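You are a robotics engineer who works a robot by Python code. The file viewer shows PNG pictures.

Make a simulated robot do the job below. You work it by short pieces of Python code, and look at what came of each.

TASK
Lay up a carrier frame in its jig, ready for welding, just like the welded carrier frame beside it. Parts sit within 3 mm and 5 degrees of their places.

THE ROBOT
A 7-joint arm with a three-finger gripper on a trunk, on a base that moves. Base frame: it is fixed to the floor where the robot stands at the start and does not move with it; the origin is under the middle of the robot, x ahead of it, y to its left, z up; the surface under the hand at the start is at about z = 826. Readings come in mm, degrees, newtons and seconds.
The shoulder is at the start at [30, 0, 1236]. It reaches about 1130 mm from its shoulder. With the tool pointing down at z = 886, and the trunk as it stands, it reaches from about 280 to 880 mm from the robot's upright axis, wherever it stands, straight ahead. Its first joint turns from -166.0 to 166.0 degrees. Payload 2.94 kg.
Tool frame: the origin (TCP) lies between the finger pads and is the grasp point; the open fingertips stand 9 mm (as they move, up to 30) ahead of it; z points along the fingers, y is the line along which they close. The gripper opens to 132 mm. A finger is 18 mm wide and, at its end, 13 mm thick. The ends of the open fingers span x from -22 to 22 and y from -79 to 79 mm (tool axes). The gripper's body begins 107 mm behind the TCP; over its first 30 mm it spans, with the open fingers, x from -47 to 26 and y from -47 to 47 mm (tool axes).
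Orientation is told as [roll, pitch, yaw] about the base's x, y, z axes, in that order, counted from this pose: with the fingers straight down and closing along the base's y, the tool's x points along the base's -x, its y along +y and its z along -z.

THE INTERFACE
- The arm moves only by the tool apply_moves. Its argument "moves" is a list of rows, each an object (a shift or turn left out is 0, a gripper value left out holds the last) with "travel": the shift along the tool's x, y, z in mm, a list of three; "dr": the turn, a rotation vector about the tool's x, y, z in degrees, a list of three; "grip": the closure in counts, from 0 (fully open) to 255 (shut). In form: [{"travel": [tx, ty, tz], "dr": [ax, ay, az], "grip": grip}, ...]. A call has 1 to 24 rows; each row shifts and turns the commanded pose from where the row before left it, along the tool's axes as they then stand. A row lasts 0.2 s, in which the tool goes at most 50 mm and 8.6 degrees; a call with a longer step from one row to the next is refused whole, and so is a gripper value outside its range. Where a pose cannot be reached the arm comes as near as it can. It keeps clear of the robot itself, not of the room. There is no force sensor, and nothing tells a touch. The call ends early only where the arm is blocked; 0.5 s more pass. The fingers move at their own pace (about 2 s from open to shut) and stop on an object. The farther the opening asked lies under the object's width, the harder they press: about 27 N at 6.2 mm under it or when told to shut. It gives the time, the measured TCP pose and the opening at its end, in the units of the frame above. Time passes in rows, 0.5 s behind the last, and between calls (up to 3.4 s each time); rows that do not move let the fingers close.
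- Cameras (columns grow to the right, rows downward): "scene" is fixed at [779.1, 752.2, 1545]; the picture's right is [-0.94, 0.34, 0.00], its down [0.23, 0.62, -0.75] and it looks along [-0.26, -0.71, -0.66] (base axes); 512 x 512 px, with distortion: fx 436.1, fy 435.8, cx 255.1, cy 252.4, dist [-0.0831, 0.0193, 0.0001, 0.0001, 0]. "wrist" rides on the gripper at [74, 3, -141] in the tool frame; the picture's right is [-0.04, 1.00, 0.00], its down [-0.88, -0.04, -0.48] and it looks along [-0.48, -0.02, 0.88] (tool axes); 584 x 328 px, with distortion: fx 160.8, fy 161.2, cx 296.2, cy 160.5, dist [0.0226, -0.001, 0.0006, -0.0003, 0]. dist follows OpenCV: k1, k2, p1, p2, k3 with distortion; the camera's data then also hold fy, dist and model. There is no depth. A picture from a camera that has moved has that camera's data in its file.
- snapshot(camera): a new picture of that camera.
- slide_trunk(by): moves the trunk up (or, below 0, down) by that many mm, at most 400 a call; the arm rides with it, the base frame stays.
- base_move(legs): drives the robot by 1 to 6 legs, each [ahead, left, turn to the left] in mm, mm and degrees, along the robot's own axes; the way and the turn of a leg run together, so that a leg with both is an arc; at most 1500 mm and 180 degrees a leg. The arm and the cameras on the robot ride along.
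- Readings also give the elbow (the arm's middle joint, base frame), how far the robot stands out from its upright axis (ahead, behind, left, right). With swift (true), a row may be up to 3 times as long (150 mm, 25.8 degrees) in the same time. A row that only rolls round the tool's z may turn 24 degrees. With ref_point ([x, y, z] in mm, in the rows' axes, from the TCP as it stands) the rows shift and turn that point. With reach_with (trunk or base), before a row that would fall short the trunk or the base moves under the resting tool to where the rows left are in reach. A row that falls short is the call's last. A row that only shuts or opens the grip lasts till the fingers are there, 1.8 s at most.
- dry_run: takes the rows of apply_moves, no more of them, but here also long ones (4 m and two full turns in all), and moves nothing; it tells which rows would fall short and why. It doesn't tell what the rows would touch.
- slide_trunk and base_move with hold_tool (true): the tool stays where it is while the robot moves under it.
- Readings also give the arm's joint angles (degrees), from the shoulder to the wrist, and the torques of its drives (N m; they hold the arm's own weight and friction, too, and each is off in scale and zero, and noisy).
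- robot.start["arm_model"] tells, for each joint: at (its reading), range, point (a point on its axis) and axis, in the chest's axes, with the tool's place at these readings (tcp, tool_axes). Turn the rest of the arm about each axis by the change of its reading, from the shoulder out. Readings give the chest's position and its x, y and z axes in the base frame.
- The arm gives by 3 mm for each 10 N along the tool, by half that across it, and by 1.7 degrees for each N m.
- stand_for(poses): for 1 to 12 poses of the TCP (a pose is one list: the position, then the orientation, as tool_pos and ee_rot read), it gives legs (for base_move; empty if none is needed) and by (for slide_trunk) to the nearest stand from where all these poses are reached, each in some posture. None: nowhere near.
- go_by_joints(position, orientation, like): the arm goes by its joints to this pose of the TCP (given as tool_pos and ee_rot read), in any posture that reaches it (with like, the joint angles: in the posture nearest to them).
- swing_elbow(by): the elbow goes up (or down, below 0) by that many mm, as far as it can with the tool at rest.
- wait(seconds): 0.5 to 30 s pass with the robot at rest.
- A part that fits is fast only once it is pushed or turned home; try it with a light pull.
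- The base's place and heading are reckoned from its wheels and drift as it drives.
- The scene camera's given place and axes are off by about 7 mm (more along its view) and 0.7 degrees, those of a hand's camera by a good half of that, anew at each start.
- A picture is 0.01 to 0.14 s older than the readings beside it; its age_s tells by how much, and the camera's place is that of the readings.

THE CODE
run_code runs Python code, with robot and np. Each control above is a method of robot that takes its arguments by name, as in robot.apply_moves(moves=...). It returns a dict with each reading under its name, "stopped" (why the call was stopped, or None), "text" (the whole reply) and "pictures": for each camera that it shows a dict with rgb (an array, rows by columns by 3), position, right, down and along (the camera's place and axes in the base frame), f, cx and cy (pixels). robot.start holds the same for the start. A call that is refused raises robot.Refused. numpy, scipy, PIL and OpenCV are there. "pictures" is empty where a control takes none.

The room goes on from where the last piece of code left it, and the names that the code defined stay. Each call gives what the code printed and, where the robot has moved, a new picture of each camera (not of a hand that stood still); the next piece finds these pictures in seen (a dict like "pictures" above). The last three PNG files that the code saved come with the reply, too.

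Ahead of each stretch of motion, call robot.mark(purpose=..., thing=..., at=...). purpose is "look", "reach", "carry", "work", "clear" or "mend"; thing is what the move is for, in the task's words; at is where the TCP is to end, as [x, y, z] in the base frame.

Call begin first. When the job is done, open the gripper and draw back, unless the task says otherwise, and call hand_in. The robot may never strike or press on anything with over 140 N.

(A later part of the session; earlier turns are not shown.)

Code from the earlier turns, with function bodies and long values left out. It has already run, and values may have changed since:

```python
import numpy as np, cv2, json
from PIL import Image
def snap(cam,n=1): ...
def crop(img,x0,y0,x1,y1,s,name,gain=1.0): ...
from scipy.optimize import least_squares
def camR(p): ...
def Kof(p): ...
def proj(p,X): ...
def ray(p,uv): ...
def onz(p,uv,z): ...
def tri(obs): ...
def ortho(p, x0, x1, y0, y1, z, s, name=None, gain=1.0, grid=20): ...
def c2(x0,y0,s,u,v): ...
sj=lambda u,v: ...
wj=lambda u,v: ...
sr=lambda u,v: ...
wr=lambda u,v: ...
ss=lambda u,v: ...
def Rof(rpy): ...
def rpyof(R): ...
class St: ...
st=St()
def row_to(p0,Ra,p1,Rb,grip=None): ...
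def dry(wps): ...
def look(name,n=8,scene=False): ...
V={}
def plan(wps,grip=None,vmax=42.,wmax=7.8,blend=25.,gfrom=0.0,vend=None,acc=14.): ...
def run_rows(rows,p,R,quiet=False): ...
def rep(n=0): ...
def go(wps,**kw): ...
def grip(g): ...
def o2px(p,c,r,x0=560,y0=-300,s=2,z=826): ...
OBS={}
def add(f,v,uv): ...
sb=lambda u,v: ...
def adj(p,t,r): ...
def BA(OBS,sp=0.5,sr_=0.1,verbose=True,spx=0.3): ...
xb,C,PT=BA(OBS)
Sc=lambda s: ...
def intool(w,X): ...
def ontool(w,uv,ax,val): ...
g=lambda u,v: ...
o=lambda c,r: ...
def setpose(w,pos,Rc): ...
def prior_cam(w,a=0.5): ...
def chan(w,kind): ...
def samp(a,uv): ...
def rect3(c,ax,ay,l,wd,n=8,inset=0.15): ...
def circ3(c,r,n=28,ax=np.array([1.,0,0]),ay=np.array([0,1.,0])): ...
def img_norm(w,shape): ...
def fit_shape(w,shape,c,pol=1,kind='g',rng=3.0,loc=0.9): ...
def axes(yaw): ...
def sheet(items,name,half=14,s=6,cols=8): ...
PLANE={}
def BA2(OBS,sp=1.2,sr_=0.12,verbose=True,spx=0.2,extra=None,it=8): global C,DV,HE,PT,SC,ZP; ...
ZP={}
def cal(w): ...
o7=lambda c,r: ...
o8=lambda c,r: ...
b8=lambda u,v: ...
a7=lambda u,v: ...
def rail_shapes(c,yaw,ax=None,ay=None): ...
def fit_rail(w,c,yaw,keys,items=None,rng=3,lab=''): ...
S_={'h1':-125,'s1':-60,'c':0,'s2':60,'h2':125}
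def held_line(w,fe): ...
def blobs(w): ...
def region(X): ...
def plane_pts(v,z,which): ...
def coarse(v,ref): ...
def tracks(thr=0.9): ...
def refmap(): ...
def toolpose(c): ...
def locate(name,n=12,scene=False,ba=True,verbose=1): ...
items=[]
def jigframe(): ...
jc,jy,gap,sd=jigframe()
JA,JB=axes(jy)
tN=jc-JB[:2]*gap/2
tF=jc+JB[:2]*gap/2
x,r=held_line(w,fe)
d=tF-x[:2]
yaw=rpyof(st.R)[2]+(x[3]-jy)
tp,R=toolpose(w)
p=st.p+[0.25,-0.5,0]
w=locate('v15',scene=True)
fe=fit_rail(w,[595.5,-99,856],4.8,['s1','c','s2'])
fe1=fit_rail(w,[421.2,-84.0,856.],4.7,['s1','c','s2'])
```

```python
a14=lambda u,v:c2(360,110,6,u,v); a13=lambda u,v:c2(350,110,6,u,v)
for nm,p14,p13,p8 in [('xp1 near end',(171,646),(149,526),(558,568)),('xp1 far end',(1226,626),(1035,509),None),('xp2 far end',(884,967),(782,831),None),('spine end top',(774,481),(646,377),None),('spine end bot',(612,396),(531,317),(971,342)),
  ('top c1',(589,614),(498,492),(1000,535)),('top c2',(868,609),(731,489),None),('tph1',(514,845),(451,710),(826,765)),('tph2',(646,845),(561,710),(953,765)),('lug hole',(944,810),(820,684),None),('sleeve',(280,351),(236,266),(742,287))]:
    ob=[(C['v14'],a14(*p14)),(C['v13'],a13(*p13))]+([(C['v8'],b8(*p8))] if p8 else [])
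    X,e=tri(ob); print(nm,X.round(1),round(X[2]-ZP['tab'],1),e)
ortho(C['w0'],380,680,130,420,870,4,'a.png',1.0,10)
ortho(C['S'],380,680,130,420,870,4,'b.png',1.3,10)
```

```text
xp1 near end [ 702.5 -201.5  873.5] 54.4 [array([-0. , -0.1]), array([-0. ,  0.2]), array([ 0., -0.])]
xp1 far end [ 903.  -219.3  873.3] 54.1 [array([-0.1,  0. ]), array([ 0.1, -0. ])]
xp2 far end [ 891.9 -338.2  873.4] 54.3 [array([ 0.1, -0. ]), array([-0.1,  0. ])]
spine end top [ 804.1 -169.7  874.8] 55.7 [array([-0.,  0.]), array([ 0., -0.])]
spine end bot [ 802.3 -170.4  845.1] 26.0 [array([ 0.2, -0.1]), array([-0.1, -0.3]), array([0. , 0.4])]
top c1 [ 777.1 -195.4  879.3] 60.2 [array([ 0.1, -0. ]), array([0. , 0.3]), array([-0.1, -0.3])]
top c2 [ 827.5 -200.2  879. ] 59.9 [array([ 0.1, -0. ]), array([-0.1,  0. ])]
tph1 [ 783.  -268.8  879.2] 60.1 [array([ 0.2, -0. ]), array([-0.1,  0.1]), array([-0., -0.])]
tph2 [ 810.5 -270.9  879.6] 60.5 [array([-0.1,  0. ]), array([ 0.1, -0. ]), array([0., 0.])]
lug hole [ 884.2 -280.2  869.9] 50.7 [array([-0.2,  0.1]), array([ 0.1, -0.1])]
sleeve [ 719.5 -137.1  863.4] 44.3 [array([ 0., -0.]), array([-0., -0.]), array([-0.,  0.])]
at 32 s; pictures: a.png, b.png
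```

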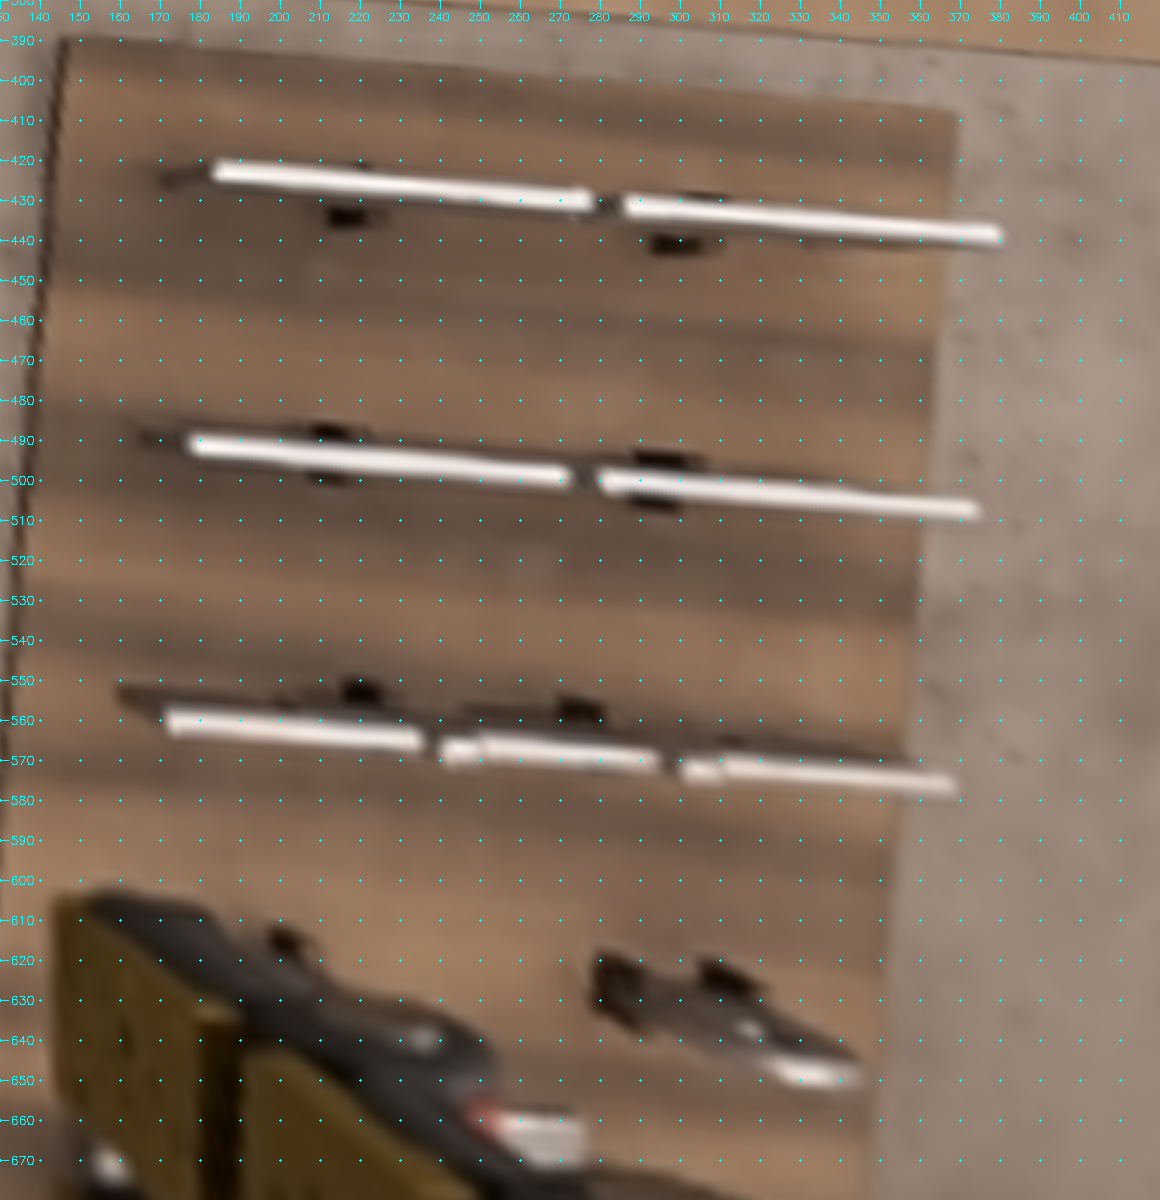

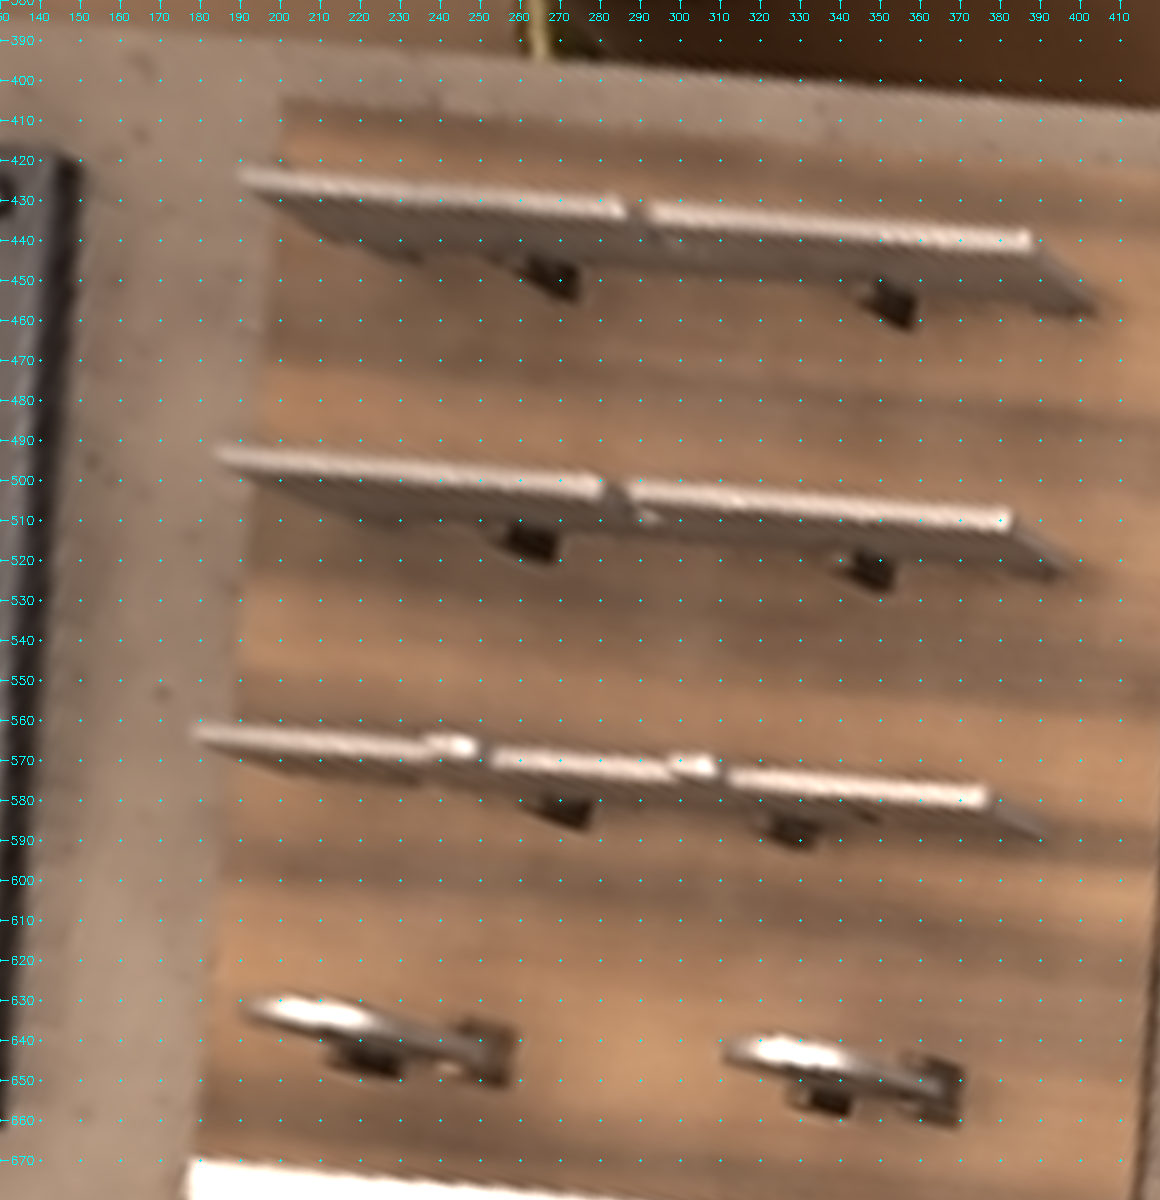

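```python
robot.mark(purpose='clear',thing='second rail',at=[595,-99,940])
grip(180)
robot.mark(purpose='reach',thing='first cross plate',at=[431.5,286,875])
go([([st.p[0],st.p[1],945],st.R),([450,250,950],[0,0,-94.8]),([431.5,286,940],[0,0,-94.8])],blend=45,grip=195,gfrom=.3)
w=locate('v16',scene=True)
crop(w['f32'],0,0,584,328,3,'a.png',1.2)
ortho(w,380,680,130,420,865,4,'b.png',1.0,10)
```

```text
n 1 t 32.7 pos [595.0, -99.2, 868.8] rot [-0.2, 0.0, -95.0] open 38.9 | err [-0.3  0.6 -1.6] [0.02 0.2  0.01] | q [11.8, 22.4, 40.3, 96.9, 0.1, 20.4, 83.3] tq [0.97, -26.83, -19.7, -5.49, 0.04, -0.21, 0.0] chest [90.8, 0.5, 1238.3]
n 14 t 36.7 pos [432.2, 285.9, 937.4] rot [-0.1, -0.1, -94.7] open 30.5 | err [ 0.7 -0.1 -2.6] [-0.09  0.11  0.1 ] | q [-41.9, 9.0, 40.7, 108.8, 0.3, 21.4, 136.3] tq [1.31, -21.71, -18.36, -5.63, -0.03, -0.15, -0.08] chest [88.4, 3.3, 1242.7]
HE [ 5.86  0.49  2.42  0.29 -0.45  0.19] [0.52 1.41 2.47 0.03 0.03 0.04] planes {'pin': 869.4, 'bolt': 835.4, 'rail0': 844.2, 'smp': 863.2, 'sleeve0': 870.1, 'block': 845.2, 'jig': 831.2, 'tab': 819.1, 'rail1': 855.9}
v16 2 dpos [ 0.1 -0.  -0. ] drot [ 0. -0.  0.] med 0.02 bad []
v16 (0, None) tool [432.22 286.3  937.88] [ -0.15  -0.1  -94.6 ] vs cmd [ 0.72  0.3  -2.12]
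at 37 s; pictures: scene, wrist, a.png, b.png
```

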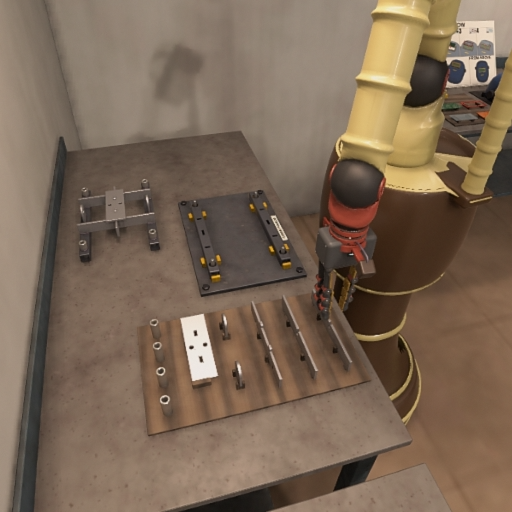

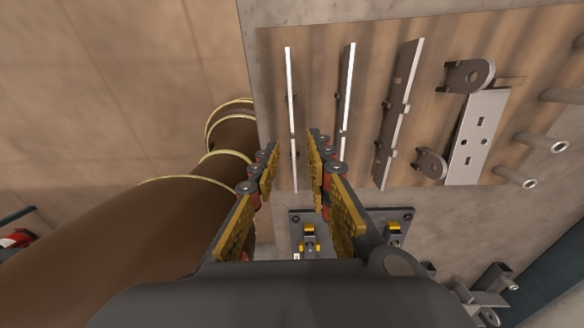

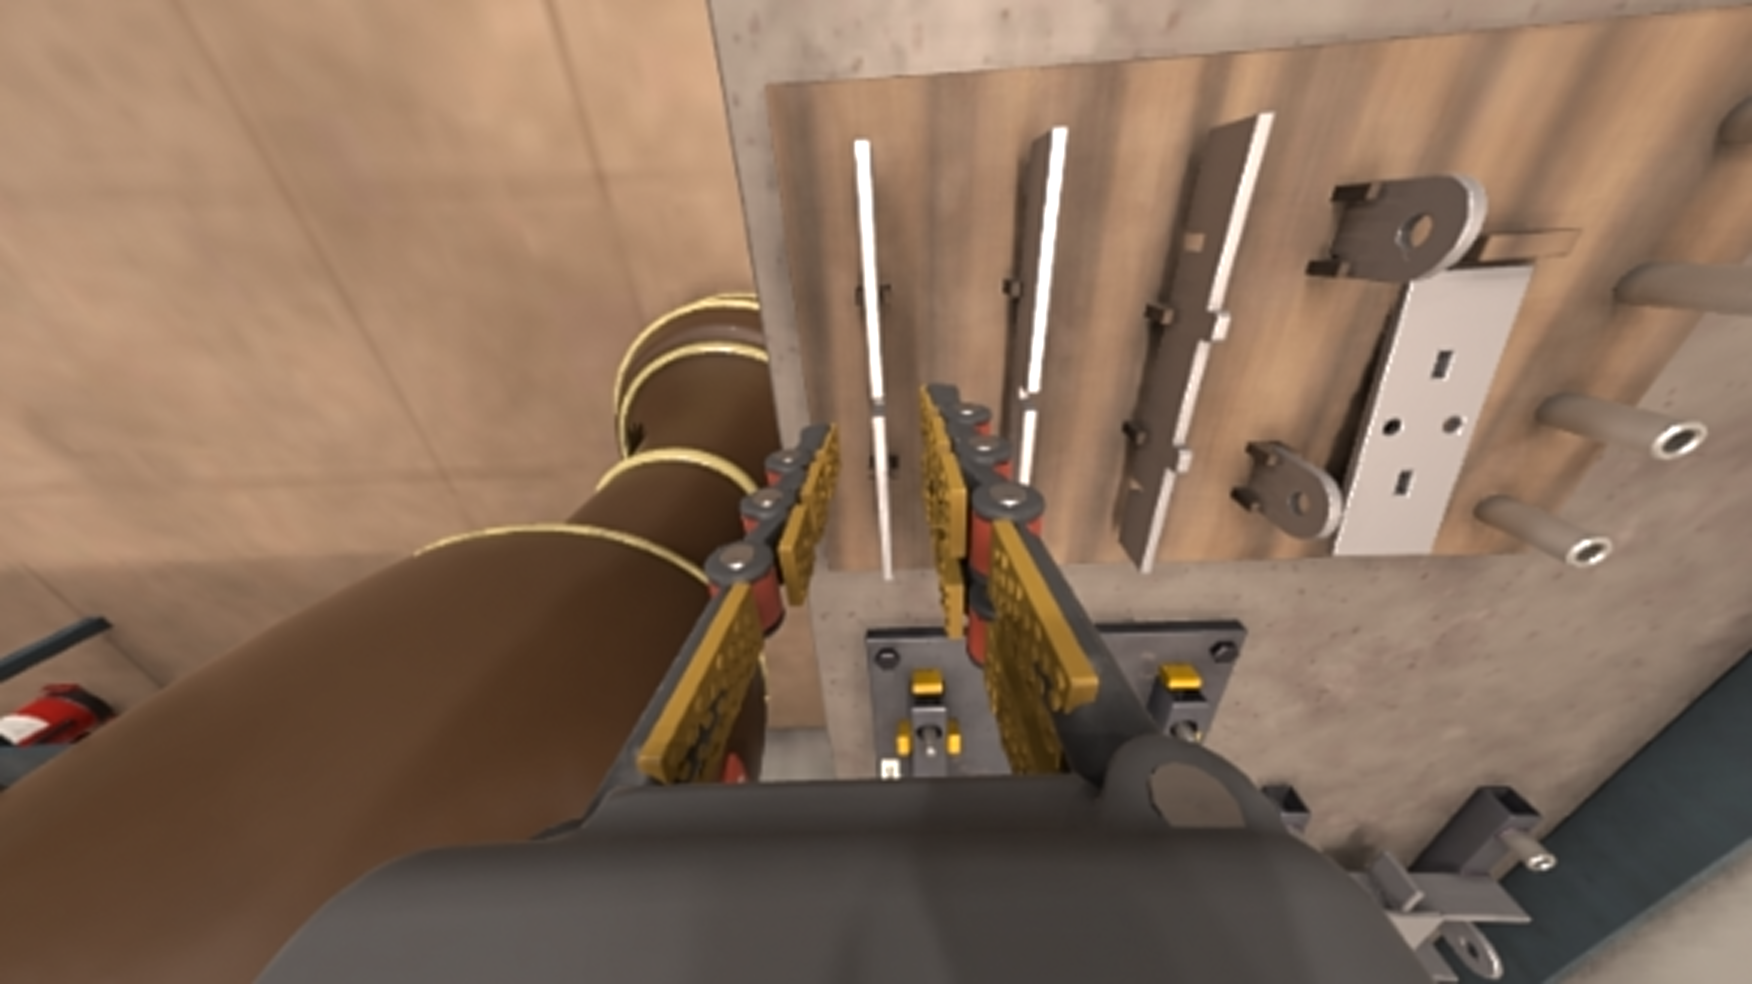

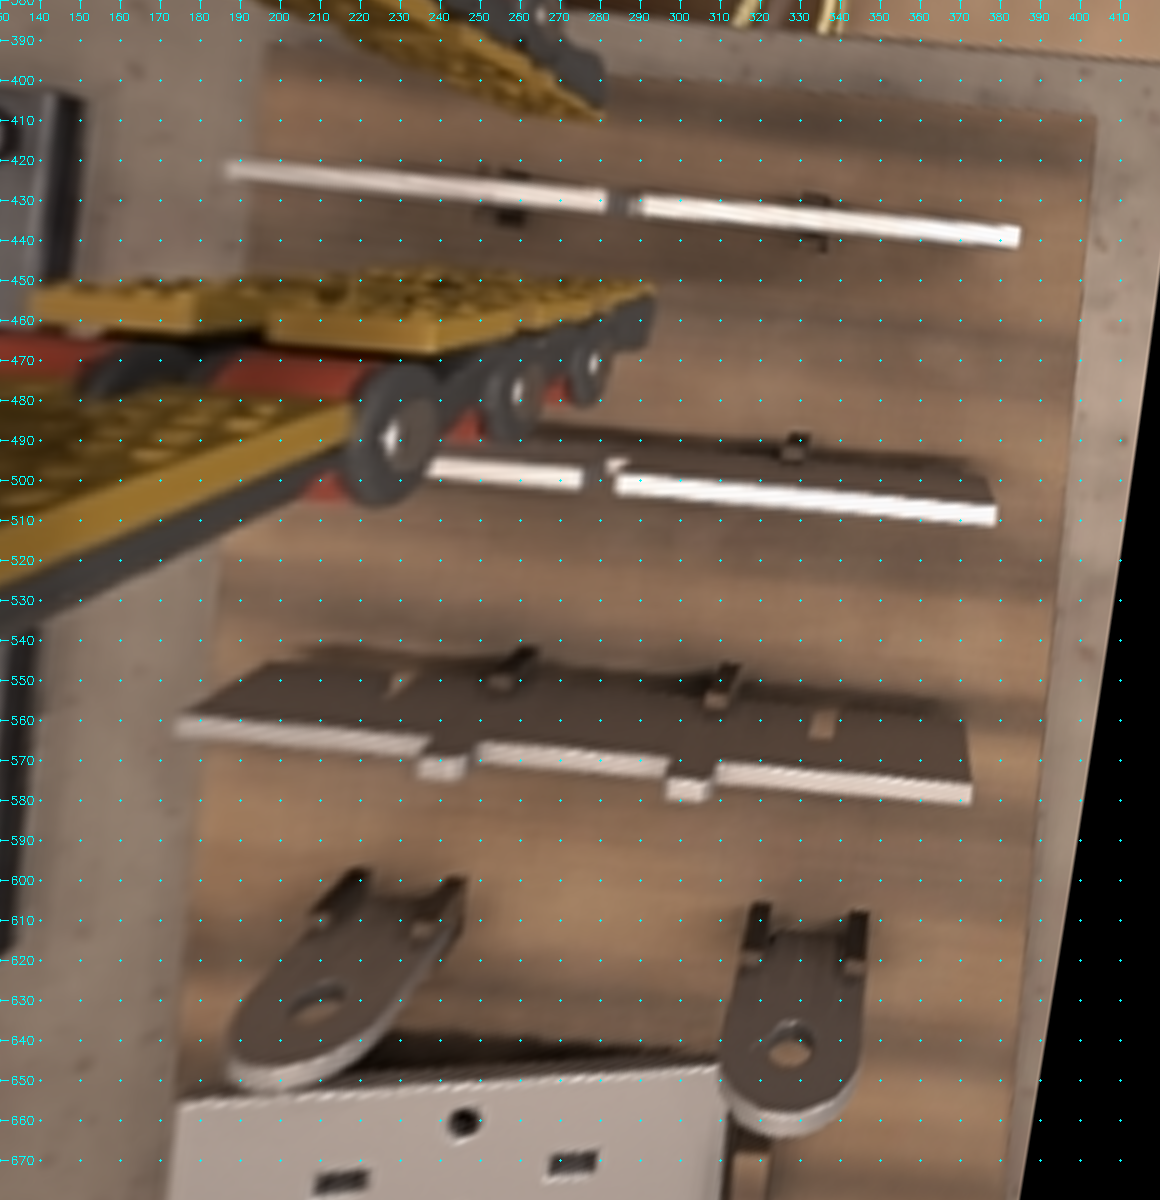

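```python
for f,(c,r) in dict(tps1=(1403,483),tps2=(1442,364),tph1=(1391,427),tph2=(1452,425),sl1=(1588,551),sl2=(1680,439),boltNL=(887,656),boltFL=(1223,650),smFL=(1540,861)).items(): add(f,'v16',a7(c,r))
BA2(OBS,verbose=1,it=4,sp=.6,sr_=.08); w=C['v16']
def end3(c,out,ay,th=5.,L=22.):
    c=np.array(c,float);P=[];T=[];O=[]
    for s in (1,-1):
        for t in np.linspace(2.5,L,7): P.append(c-out*t+s*ay*th/2);T.append(out);O.append(s*ay)
    for t in np.linspace(-.25,.25,5): P.append(c+ay*th*t);T.append(ay);O.append(out)
    return np.array(P),np.array(T),np.array(O)
def fit_plate(w,c,yaw,ends,items=None,rng=2.5,tilt=0):
    ax,ay=axes(yaw); ax=ax+np.array([0,0,np.radians(tilt)]); out={}
    for s,sg in ends:
        cc=np.array(c,float)+ax*s; r=fit_shape(w,end3(cc,ax*sg,ay),cc,pol=-1,rng=rng)
        if r is None: continue
        out[s]=r['uv']
        if items is not None: items.append(('%g %.2f %.2f'%(s,r['rms'],r['grow']),w,r['uv'],r['pts']))
    return out
XE=[(-100,-1),(-4.5,1),(4.5,-1),(100,1)]
items=[]
fa=fit_plate(w,[430.8,285.7,865],4.9,XE,items); print({k:onz(w,uv,865).round(2) for k,uv in fa.items()})
f0=fit_plate(C['w0'],[430.8,285.7,865],4.9,XE,items); fs=fit_plate(C['S'],[430.8,285.7,865],4.9,XE,items,rng=1.2)
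for k in fa: X,e=tri([(w,fa[k]),(C['w0'],f0[k]),(C['S'],fs[k])]);print(k,X.round(2),e)
sheet(items,'a.png')
```

```text
HE [ 5.89  0.47  2.38  0.29 -0.45  0.19] [0.52 1.41 2.47 0.03 0.03 0.04] planes {'pin': 869.3, 'bolt': 834.6, 'rail0': 844.3, 'smp': 863.3, 'sleeve0': 869.9, 'block': 845.1, 'jig': 831.3, 'tab': 819.1, 'rail1': 855.9}
v16 11 dpos [ 0.1 -0.   0. ] drot [-0.02 -0.    0.02] med 0.16 bad []
{-100: array([422.12, 186.21, 865.  ]), -4.5: array([430.4 , 281.43, 865.  ]), 4.5: array([431.3 , 290.61, 865.  ]), 100: array([439.41, 384.87, 865.  ])}
-100 [421.99 186.12 865.23] [array([-0.1,  0.1]), array([0., 0.]), array([-0. ,  0.1])]
-4.5 [430.1  282.14 864.95] [array([-0.3, -0.5]), array([-0., -0.]), array([-0.3, -0.2])]
4.5 [430.87 290.11 864.95] [array([-0.3,  0.4]), array([0.1, 0.1]), array([-0.1,  0.2])]
100 [438.97 385.07 865.81] [array([-0.5, -0.3]), array([-0.2,  0.2]), array([-0.1, -0.1])]
at 37 s; pictures: a.png
```

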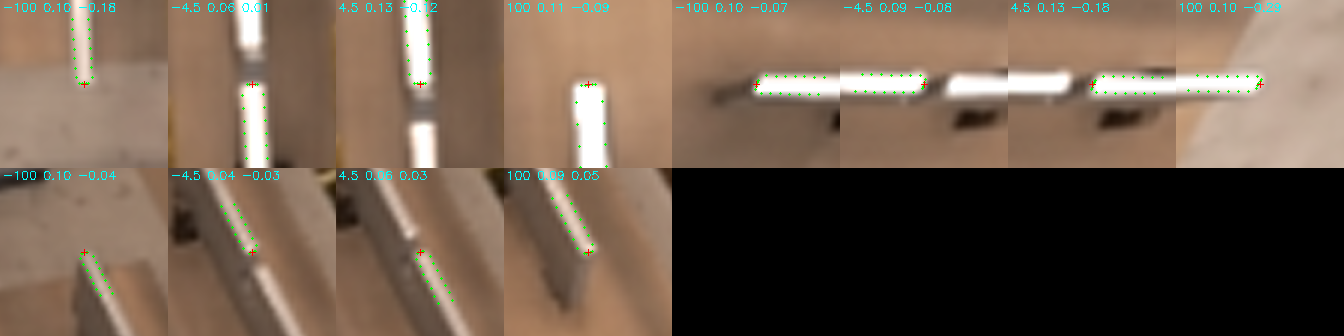

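```python
go([([429.8,285.6,915],[0,0,-95.1]),([429.8,285.6,877],[0,0,-95.1])],vend=8,acc=12)
w=locate('v17')
items=[]
fa2=fit_plate(w,[430.8,285.8,865.2],4.95,XE,items); P={k:onz(w,uv,865.2) for k,uv in fa2.items()}; tp,R=toolpose(w)
for k in P: print(k,P[k].round(2),((P[k]-tp)@R).round(2))
sheet(items,'a.png')
```

```text
n 5 t 38.2 pos [430.1, 285.6, 874.6] rot [-0.2, -0.1, -95.0] open 30.5 | err [ 0.3  0.  -2.4] [-0.08  0.21  0.1 ] | q [-42.0, 14.8, 44.3, 105.4, 0.4, 15.4, 136.8] tq [0.47, -22.81, -18.13, -4.69, 0.04, -0.15, 0.03] chest [88.8, 4.8, 1235.1]
HE [ 5.93  0.45  2.36  0.28 -0.45  0.19] [0.52 1.41 2.47 0.03 0.03 0.04] planes {'pin': 869.3, 'bolt': 834.6, 'rail0': 844.2, 'smp': 863.2, 'sleeve0': 869.8, 'block': 845.1, 'jig': 831.2, 'tab': 819.1, 'rail1': 855.8}
v17 10 dpos [ 0.1 -0.2  0.6] drot [-0.05 -0.    0.03] med 0.14 bad []
v17 (6, array([ 1.5 , -1.58])) tool [430.15 284.94 875.05] [ -0.25  -0.16 -95.  ] vs cmd [ 0.35 -0.66 -1.95]
-100 [421.6  185.58 865.2 ] [-99.69   0.2   10.12]
-4.5 [429.81 281.72 865.2 ] [-3.21 -0.01  9.86]
4.5 [430.38 290.23 865.2 ] [ 5.32 -0.19  9.83]
100 [438.6  385.18 865.2 ] [100.62  -0.29   9.57]
at 38 s; pictures: scene, wrist, a.png
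```

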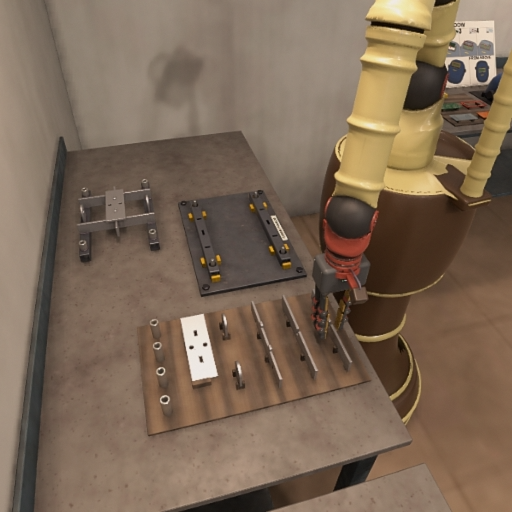

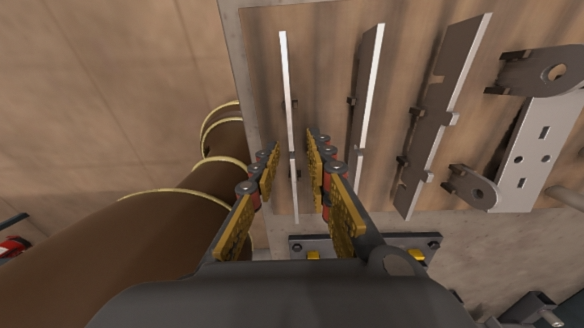

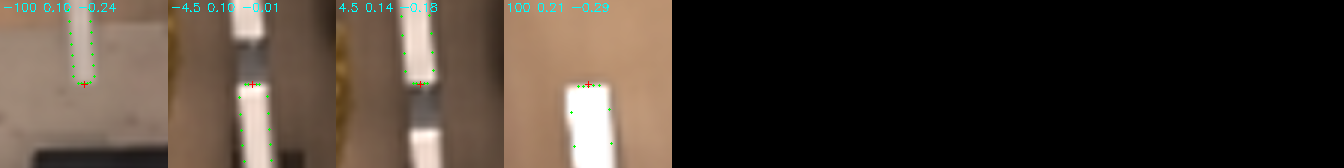

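```python
grip(255)
w=look('v18'); C['v18']=cal(w); V['v18']['skip']=True; w=C['v18']
items=[]
fa3=fit_plate(w,[430.8,285.8,865.2],4.95,XE,items); print({k:(fa3[k]-fa2[k]).round(2) for k in fa3})
sheet(items,'a.png'); crop(w['f32'],200,0,400,270,4,'b.png',1.3)
```

```text
n 1 t 39.3 pos [429.7, 285.9, 874.8] rot [-0.2, -0.1, -95.0] open 4.6 | err [-0.1  0.3 -2.2] [-0.08  0.21  0.1 ] | q [-42.0, 14.8, 44.2, 105.4, 0.3, 15.5, 136.9] tq [0.73, -22.88, -18.21, -4.96, 0.05, -0.16, 0.02] chest [88.7, 4.7, 1235.1]
{-100: array([ 0.7 , -0.02]), -4.5: array([ 0.78, -0.35]), 4.5: array([1.34, 0.33]), 100: array([2.11, 0.06])}
at 39 s; pictures: scene, wrist, a.png, b.png
```

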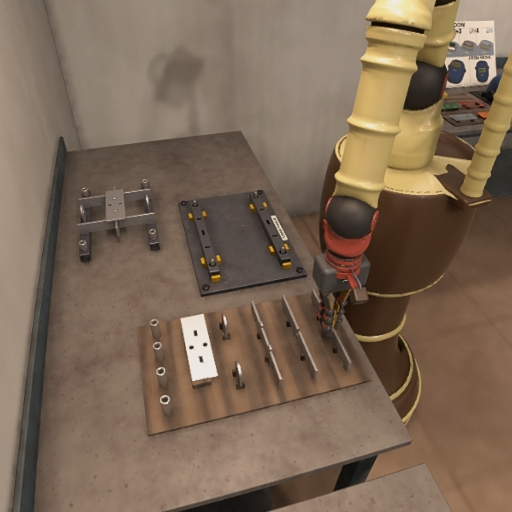

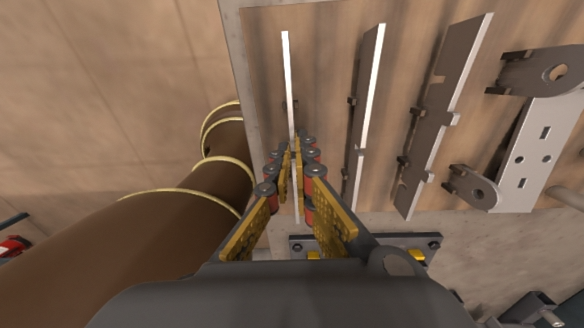

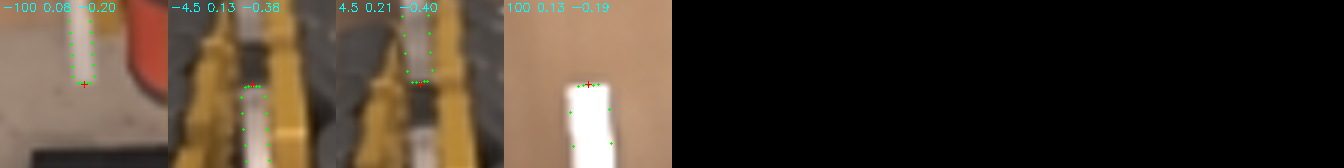

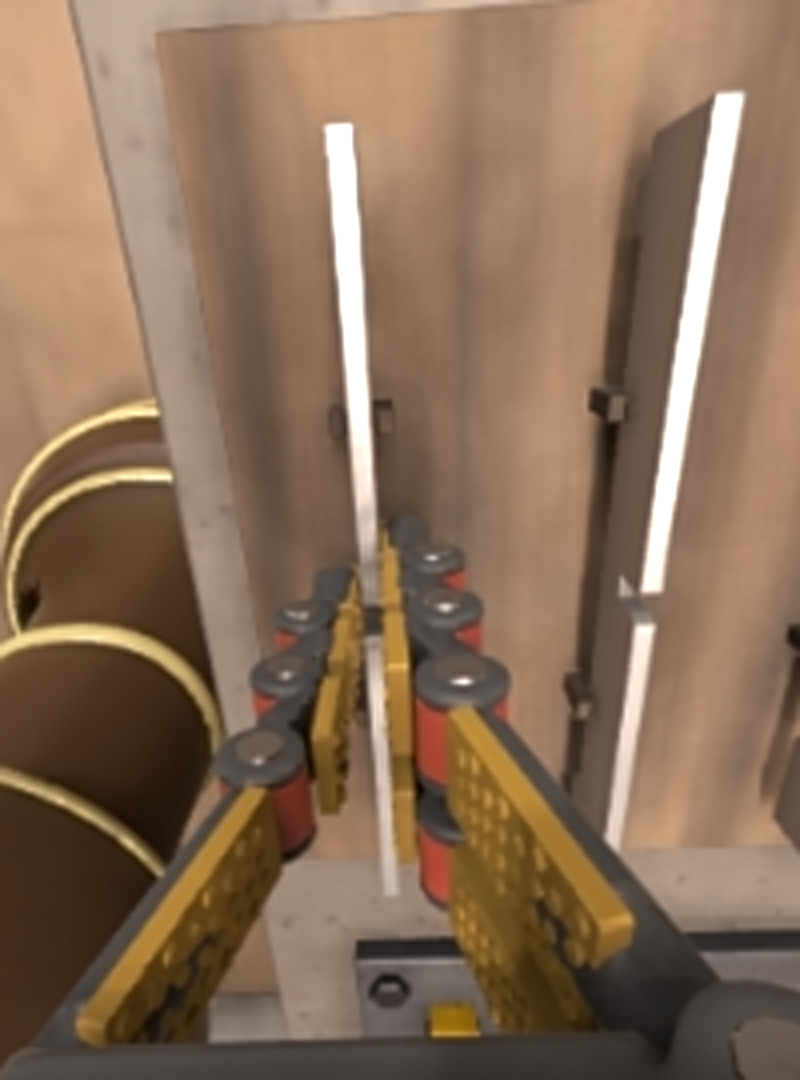

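```python
robot.mark(purpose='carry',thing='first cross plate',at=[503.3,-151.4,896])
go([([st.p[0],st.p[1],925],st.R),([440,255,945],[0,0,-90]),([503,-140,945],[0,0,-5.1]),([503.6,-152,918],[0,0,-5.1])],blend=22)
w=locate('v19',scene=True)
crop(w['f32'],0,0,584,328,3,'a.png',1.2)
crop(V['v19']['scene']['f32'],185,150,305,270,8,'b.png',1.5)
```

```text
n 16 t 43.7 pos [503.5, -153.3, 916.5] rot [0.0, 0.2, -5.0] open 4.6 | err [-0.1 -1.3 -1.5] [0.02 0.2  0.1 ] | q [21.7, 9.7, 42.0, 109.0, 0.2, 19.2, -16.7] tq [1.22, -21.98, -19.02, -5.67, 0.12, -0.08, -0.1] chest [89.6, -0.0, 1235.1]
HE [ 5.56  0.36  2.29  0.28 -0.44  0.2 ] [0.37 1.37 2.47 0.03 0.03 0.04] planes {'pin': 869.3, 'bolt': 834.6, 'rail0': 844.2, 'smp': 863.2, 'sleeve0': 869.8, 'block': 845.1, 'jig': 831.2, 'tab': 819.1, 'rail1': 855.9}
v19 102 dpos [ 0.1 -0.3 -0.3] drot [ 0.01 -0.06 -0.05] med 0.14 bad []
v19 (68, array([ 0.59, -0.93])) tool [ 504.33 -152.88  916.32] [-0.01  0.1  -5.09] vs cmd [ 0.73 -0.88 -1.68]
at 44 s; pictures: scene, wrist, a.png, b.png
```

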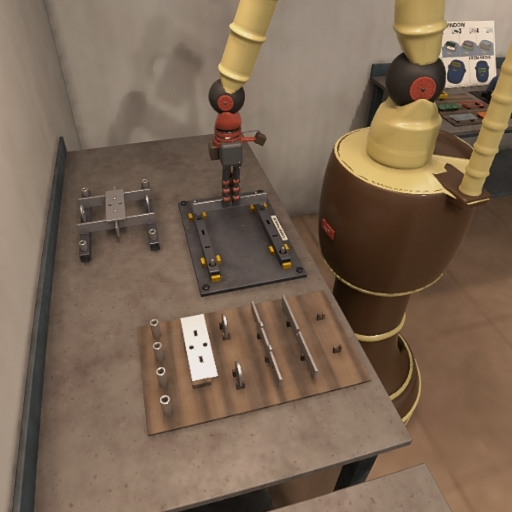

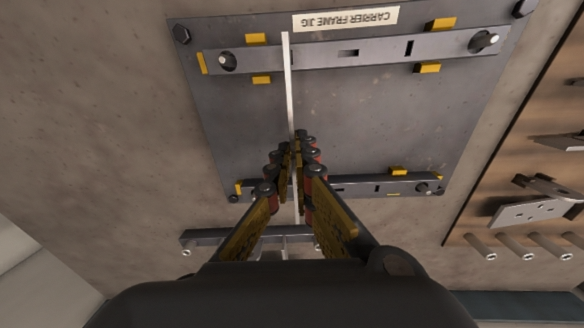

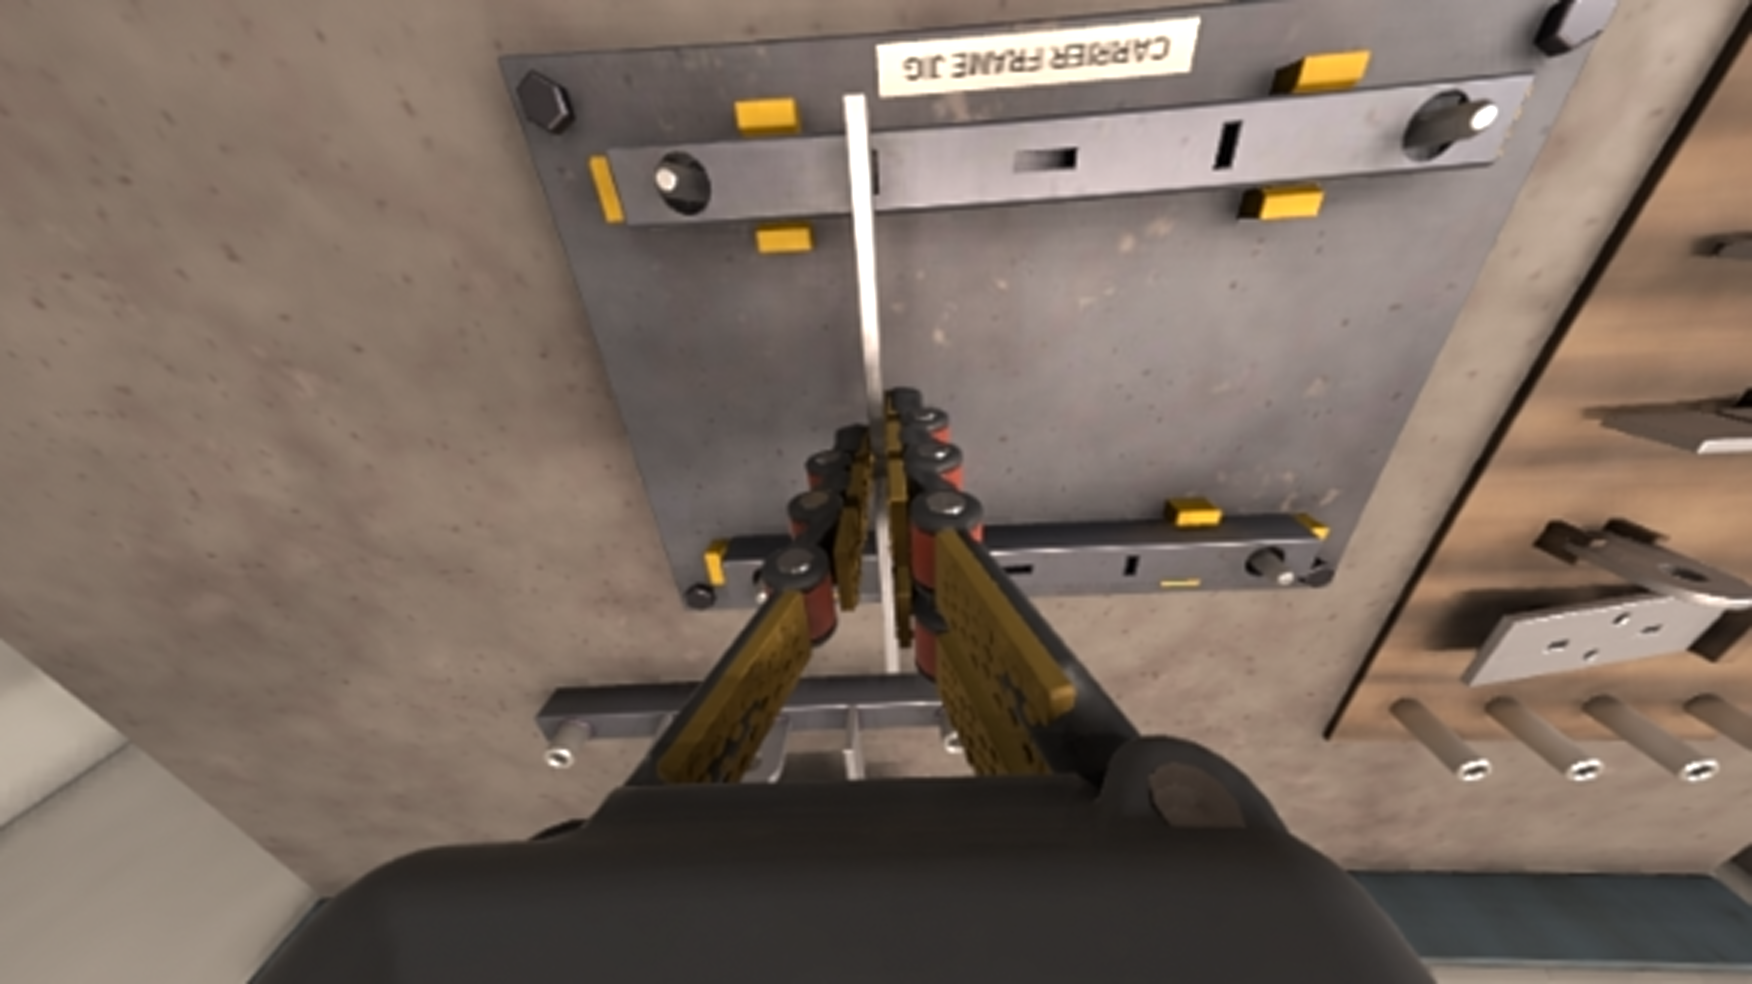

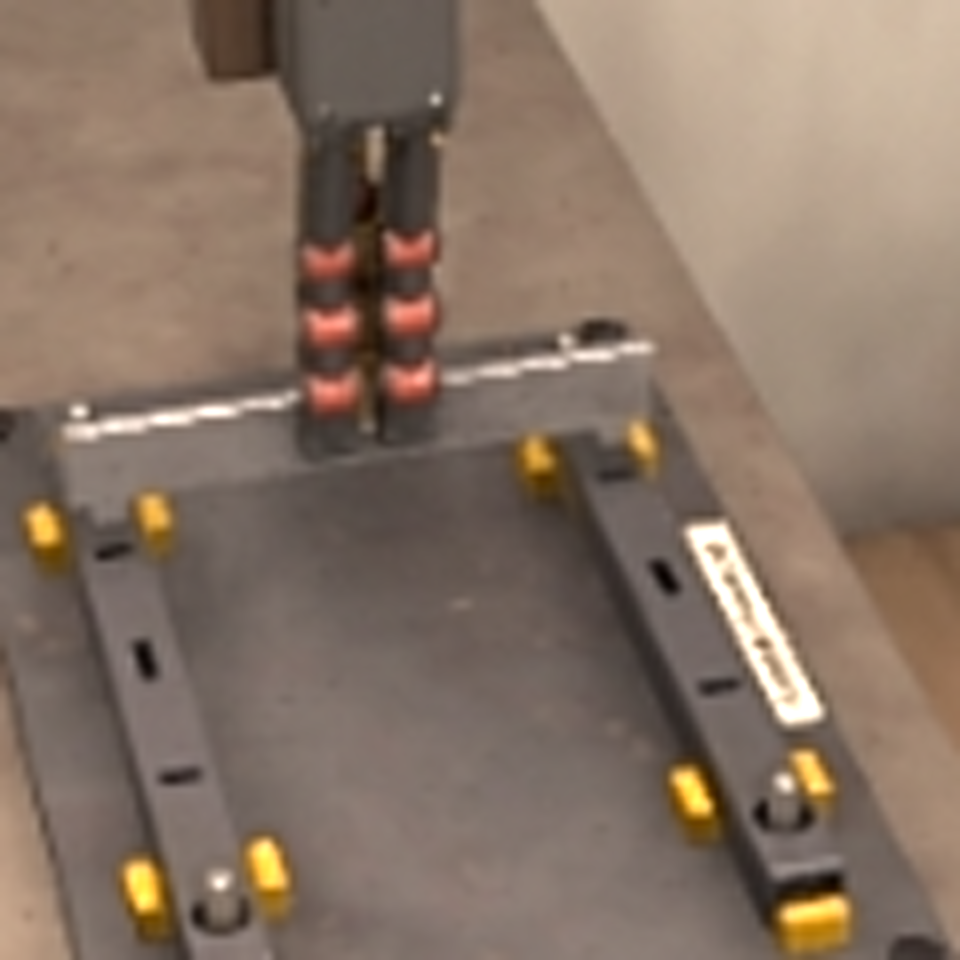

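```python
def rail_obs(v,which,keys,items=None,rng=1.5):
    c={'RN':[421.2,-84.0,855.9],'RF':[595.5,-99.3,855.9]}[which]
    fe=fit_rail(C[v],c,4.8,keys,items,rng=rng,lab=which)
    for k,uv in fe.items(): add(which+k,v,uv); PLANE[which+k]='rail1'
    return {k:onz(C[v],uv,ZP['rail1']).round(2) for k,uv in fe.items()}
items=[]
print(rail_obs('v19','RN',['c','s2'],items)); print(rail_obs('v19','RF',['s2'],items))
for v in ('v14','v15'): print(rail_obs(v,'RN',['s1','c','s2']))
print(rail_obs('v15','RF',['s1','c','s2']))
BA2(OBS,verbose=1,it=3,sp=.6,sr_=.08); w=C['v19']
print({k:PT[k].round(2) for k in PT if k[:2] in('RN','RF')})
def held_plate(w,ends,zt,x0=0.5,y0=0.7,items=None,rng=2.0):
    tp,R=toolpose(w); out={}
    for s,sg in ends:
        cc=tp+R@np.array([x0+s,y0,zt]); r=fit_shape(w,end3(cc,R[:,0]*sg,R[:,1]),cc,pol=-1,rng=rng)
        out[s]=r['uv']
        if items is not None: items.append(('%g %.2f %.2f'%(s,r['rms'],r['grow']),w,r['uv'],r['pts']))
    return out
def ray_tool(w,uv,z):
    tp,R=toolpose(w); o=(w['position']-tp)@R; d=ray(w,uv)[0]@R; return o+d*(z-o[2])/d[2]
fh=held_plate(w,[(-100,-1),(100,1)],9.9,items=items); print({k:(fh[k]-fa3[k]).round(2) for k in fh})
tp,R=toolpose(w)
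E={k:ray_tool(w,uv,9.85) for k,uv in fh.items()}; print(E)
c=(E[100]+E[-100])/2; ax=(E[100]-E[-100]); ax/=np.linalg.norm(ax)
for s,k in ((87.5,'RNs1'),(-87.5,'RFs1')):
    X=tp+R@(c+ax*s+[0,0,40]); print(k,X.round(2),PT[k].round(2),(PT[k]-X).round(2))
sheet(items,'a.png')
crop(w['f32'],270,25,310,85,16,'b.png',1.3)
```

```text
{'c': array([421.27, -83.68, 855.85]), 's2': array([426.37, -23.78, 855.85])}
{'s2': array([600.76, -38.63, 855.85])}
{'s1': array([ 415.81, -143.62,  855.85]), 'c': array([420.85, -83.77, 855.85]), 's2': array([425.82, -24.21, 855.85])}
{'s1': array([ 415.94, -143.46,  855.85]), 'c': array([420.78, -83.87, 855.85]), 's2': array([425.82, -24.1 , 855.85])}
{'s1': array([ 590.04, -159.2 ,  855.85]), 'c': array([595.27, -99.16, 855.85]), 's2': array([600.34, -39.09, 855.85])}
HE [ 5.57  0.35  2.29  0.28 -0.44  0.2 ] [0.37 1.37 2.47 0.03 0.03 0.04] planes {'pin': 869.3, 'bolt': 834.6, 'rail0': 844.2, 'smp': 863.3, 'sleeve0': 869.8, 'block': 845.2, 'jig': 831.2, 'tab': 819.1, 'rail1': 856.3}
v19 105 dpos [ 0.1 -0.3 -0.3] drot [ 0.01 -0.06 -0.05] med 0.13 bad []
{'RNs1': array([ 416.36, -143.25,  856.29]), 'RNc': array([421.31, -83.67, 856.29]), 'RNs2': array([426.35, -24.13, 856.29]), 'RFs2': array([600.37, -39.01, 856.29])}
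{-100: array([-0.07,  0.2 ]), 100: array([0.13, 0.79])}
{-100: array([-99.66657058,   0.67276302,   9.85      ]), 100: array([100.25120226,   0.94114678,   9.85      ])}
RNs1 [ 416.89 -144.16  866.61] [ 416.36 -143.25  856.29] [ -0.53   0.91 -10.32]
Traceback (most recent call last):
  File "code38", line 27, in <module>
    X=tp+R@(c+ax*s+[0,0,40]); print(k,X.round(2),PT[k].round(2),(PT[k]-X).round(2))
                                                 ~~^^^
KeyError: 'RFs1'
at 44 s; pictures: none, as the robot has not moved
```

```python
def rigid_rail(which,vs=None):
    ob=[(v,k,uv) for k in S_ if which+k in OBS for v,uv in OBS[which+k].items() if vs is None or v in vs]
    def res(x):
        a,b=axes(x[3]); return np.r_[np.concatenate([proj(C[v],x[:3]+a*S_[k]*.997)-uv for v,k,uv in ob])/.15,(x[2]-856.5)/.5]
    s=least_squares(res,[421 if which=='RN' else 595,-90,856.5,4.8],loss='soft_l1'); return s.x
RN=rigid_rail('RN');RF=rigid_rail('RF');print(RN,RF)
def slot(r,s): return r[:3]+axes(r[3])[0]*s*.997
for s,r in ((87.25,RN),(-87.25,RF)):
    X=tp+R@(c+ax*s+[0,0,40]); print(X.round(2),slot(r,-60).round(2),(slot(r,-60)-X).round(2))
sheet(items,'a.png')
def overlay(w,lines,x0,y0,x1,y1,s,name,gain=1.3):
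    a=cv2.resize(w['f32'][y0:y1,x0:x1].astype(np.float32)*gain,None,fx=s,fy=s,interpolation=cv2.INTER_CUBIC); a=np.clip(a,0,255).astype(np.uint8)
    for L,col in lines:
        uv=(proj(w,np.array(L))-[x0,y0]+.5)*s-.5; cv2.polylines(a,[np.round(uv*16).astype(np.int32)],False,col,1,cv2.LINE_AA,4)
    if name: Image.fromarray(a).save(name)
    return a
def xplate_outline(tp,R,c,ax,y):
    pr=[(-100,0),(100,0),(100,30),(93.5,30),(93.5,40),(81.5,40),(81.5,30),(-81.5,30),(-81.5,40),(-93.5,40),(-93.5,30),(-100,30),(-100,0)]
    return [tp+R@(c+ax*a+[0,y,b]) for a,b in pr]
def rectline(c,ax,ay,l,wd): return [c+ax*l/2*a+ay*wd/2*b for a,b in((1,1),(1,-1),(-1,-1),(-1,1),(1,1))]
L=[(xplate_outline(tp,R,c,ax,2.5),(0,255,0))]+[(rectline(slot(r,-60),JA,JB,6.2,13.4),(255,0,0)) for r in (RN,RF)]
Image.fromarray(np.hstack([overlay(w,[],270,25,310,85,16,None),overlay(w,L,270,25,310,85,16,None)])).save('b.png')
sc=dict(C['S']); sc['f32']=V['v19']['scene']['f32']
Image.fromarray(np.vstack([overlay(sc,[],185,185,275,228,14,None,1.7),overlay(sc,L,185,185,275,228,14,None,1.7)])).save('c.png')
```

```text
[421.30148702 -83.70646519 856.25516906   4.82697672] [595.29430175 -98.67704779 856.73528179   4.86666222]
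[ 417.14 -144.18  866.61] [ 416.27 -143.31  856.26] [ -0.87   0.87 -10.35]
[ 590.93 -159.91  866.32] [ 590.22 -158.28  856.74] [-0.71  1.63 -9.58]
at 44 s; pictures: a.png, b.png, c.png
```

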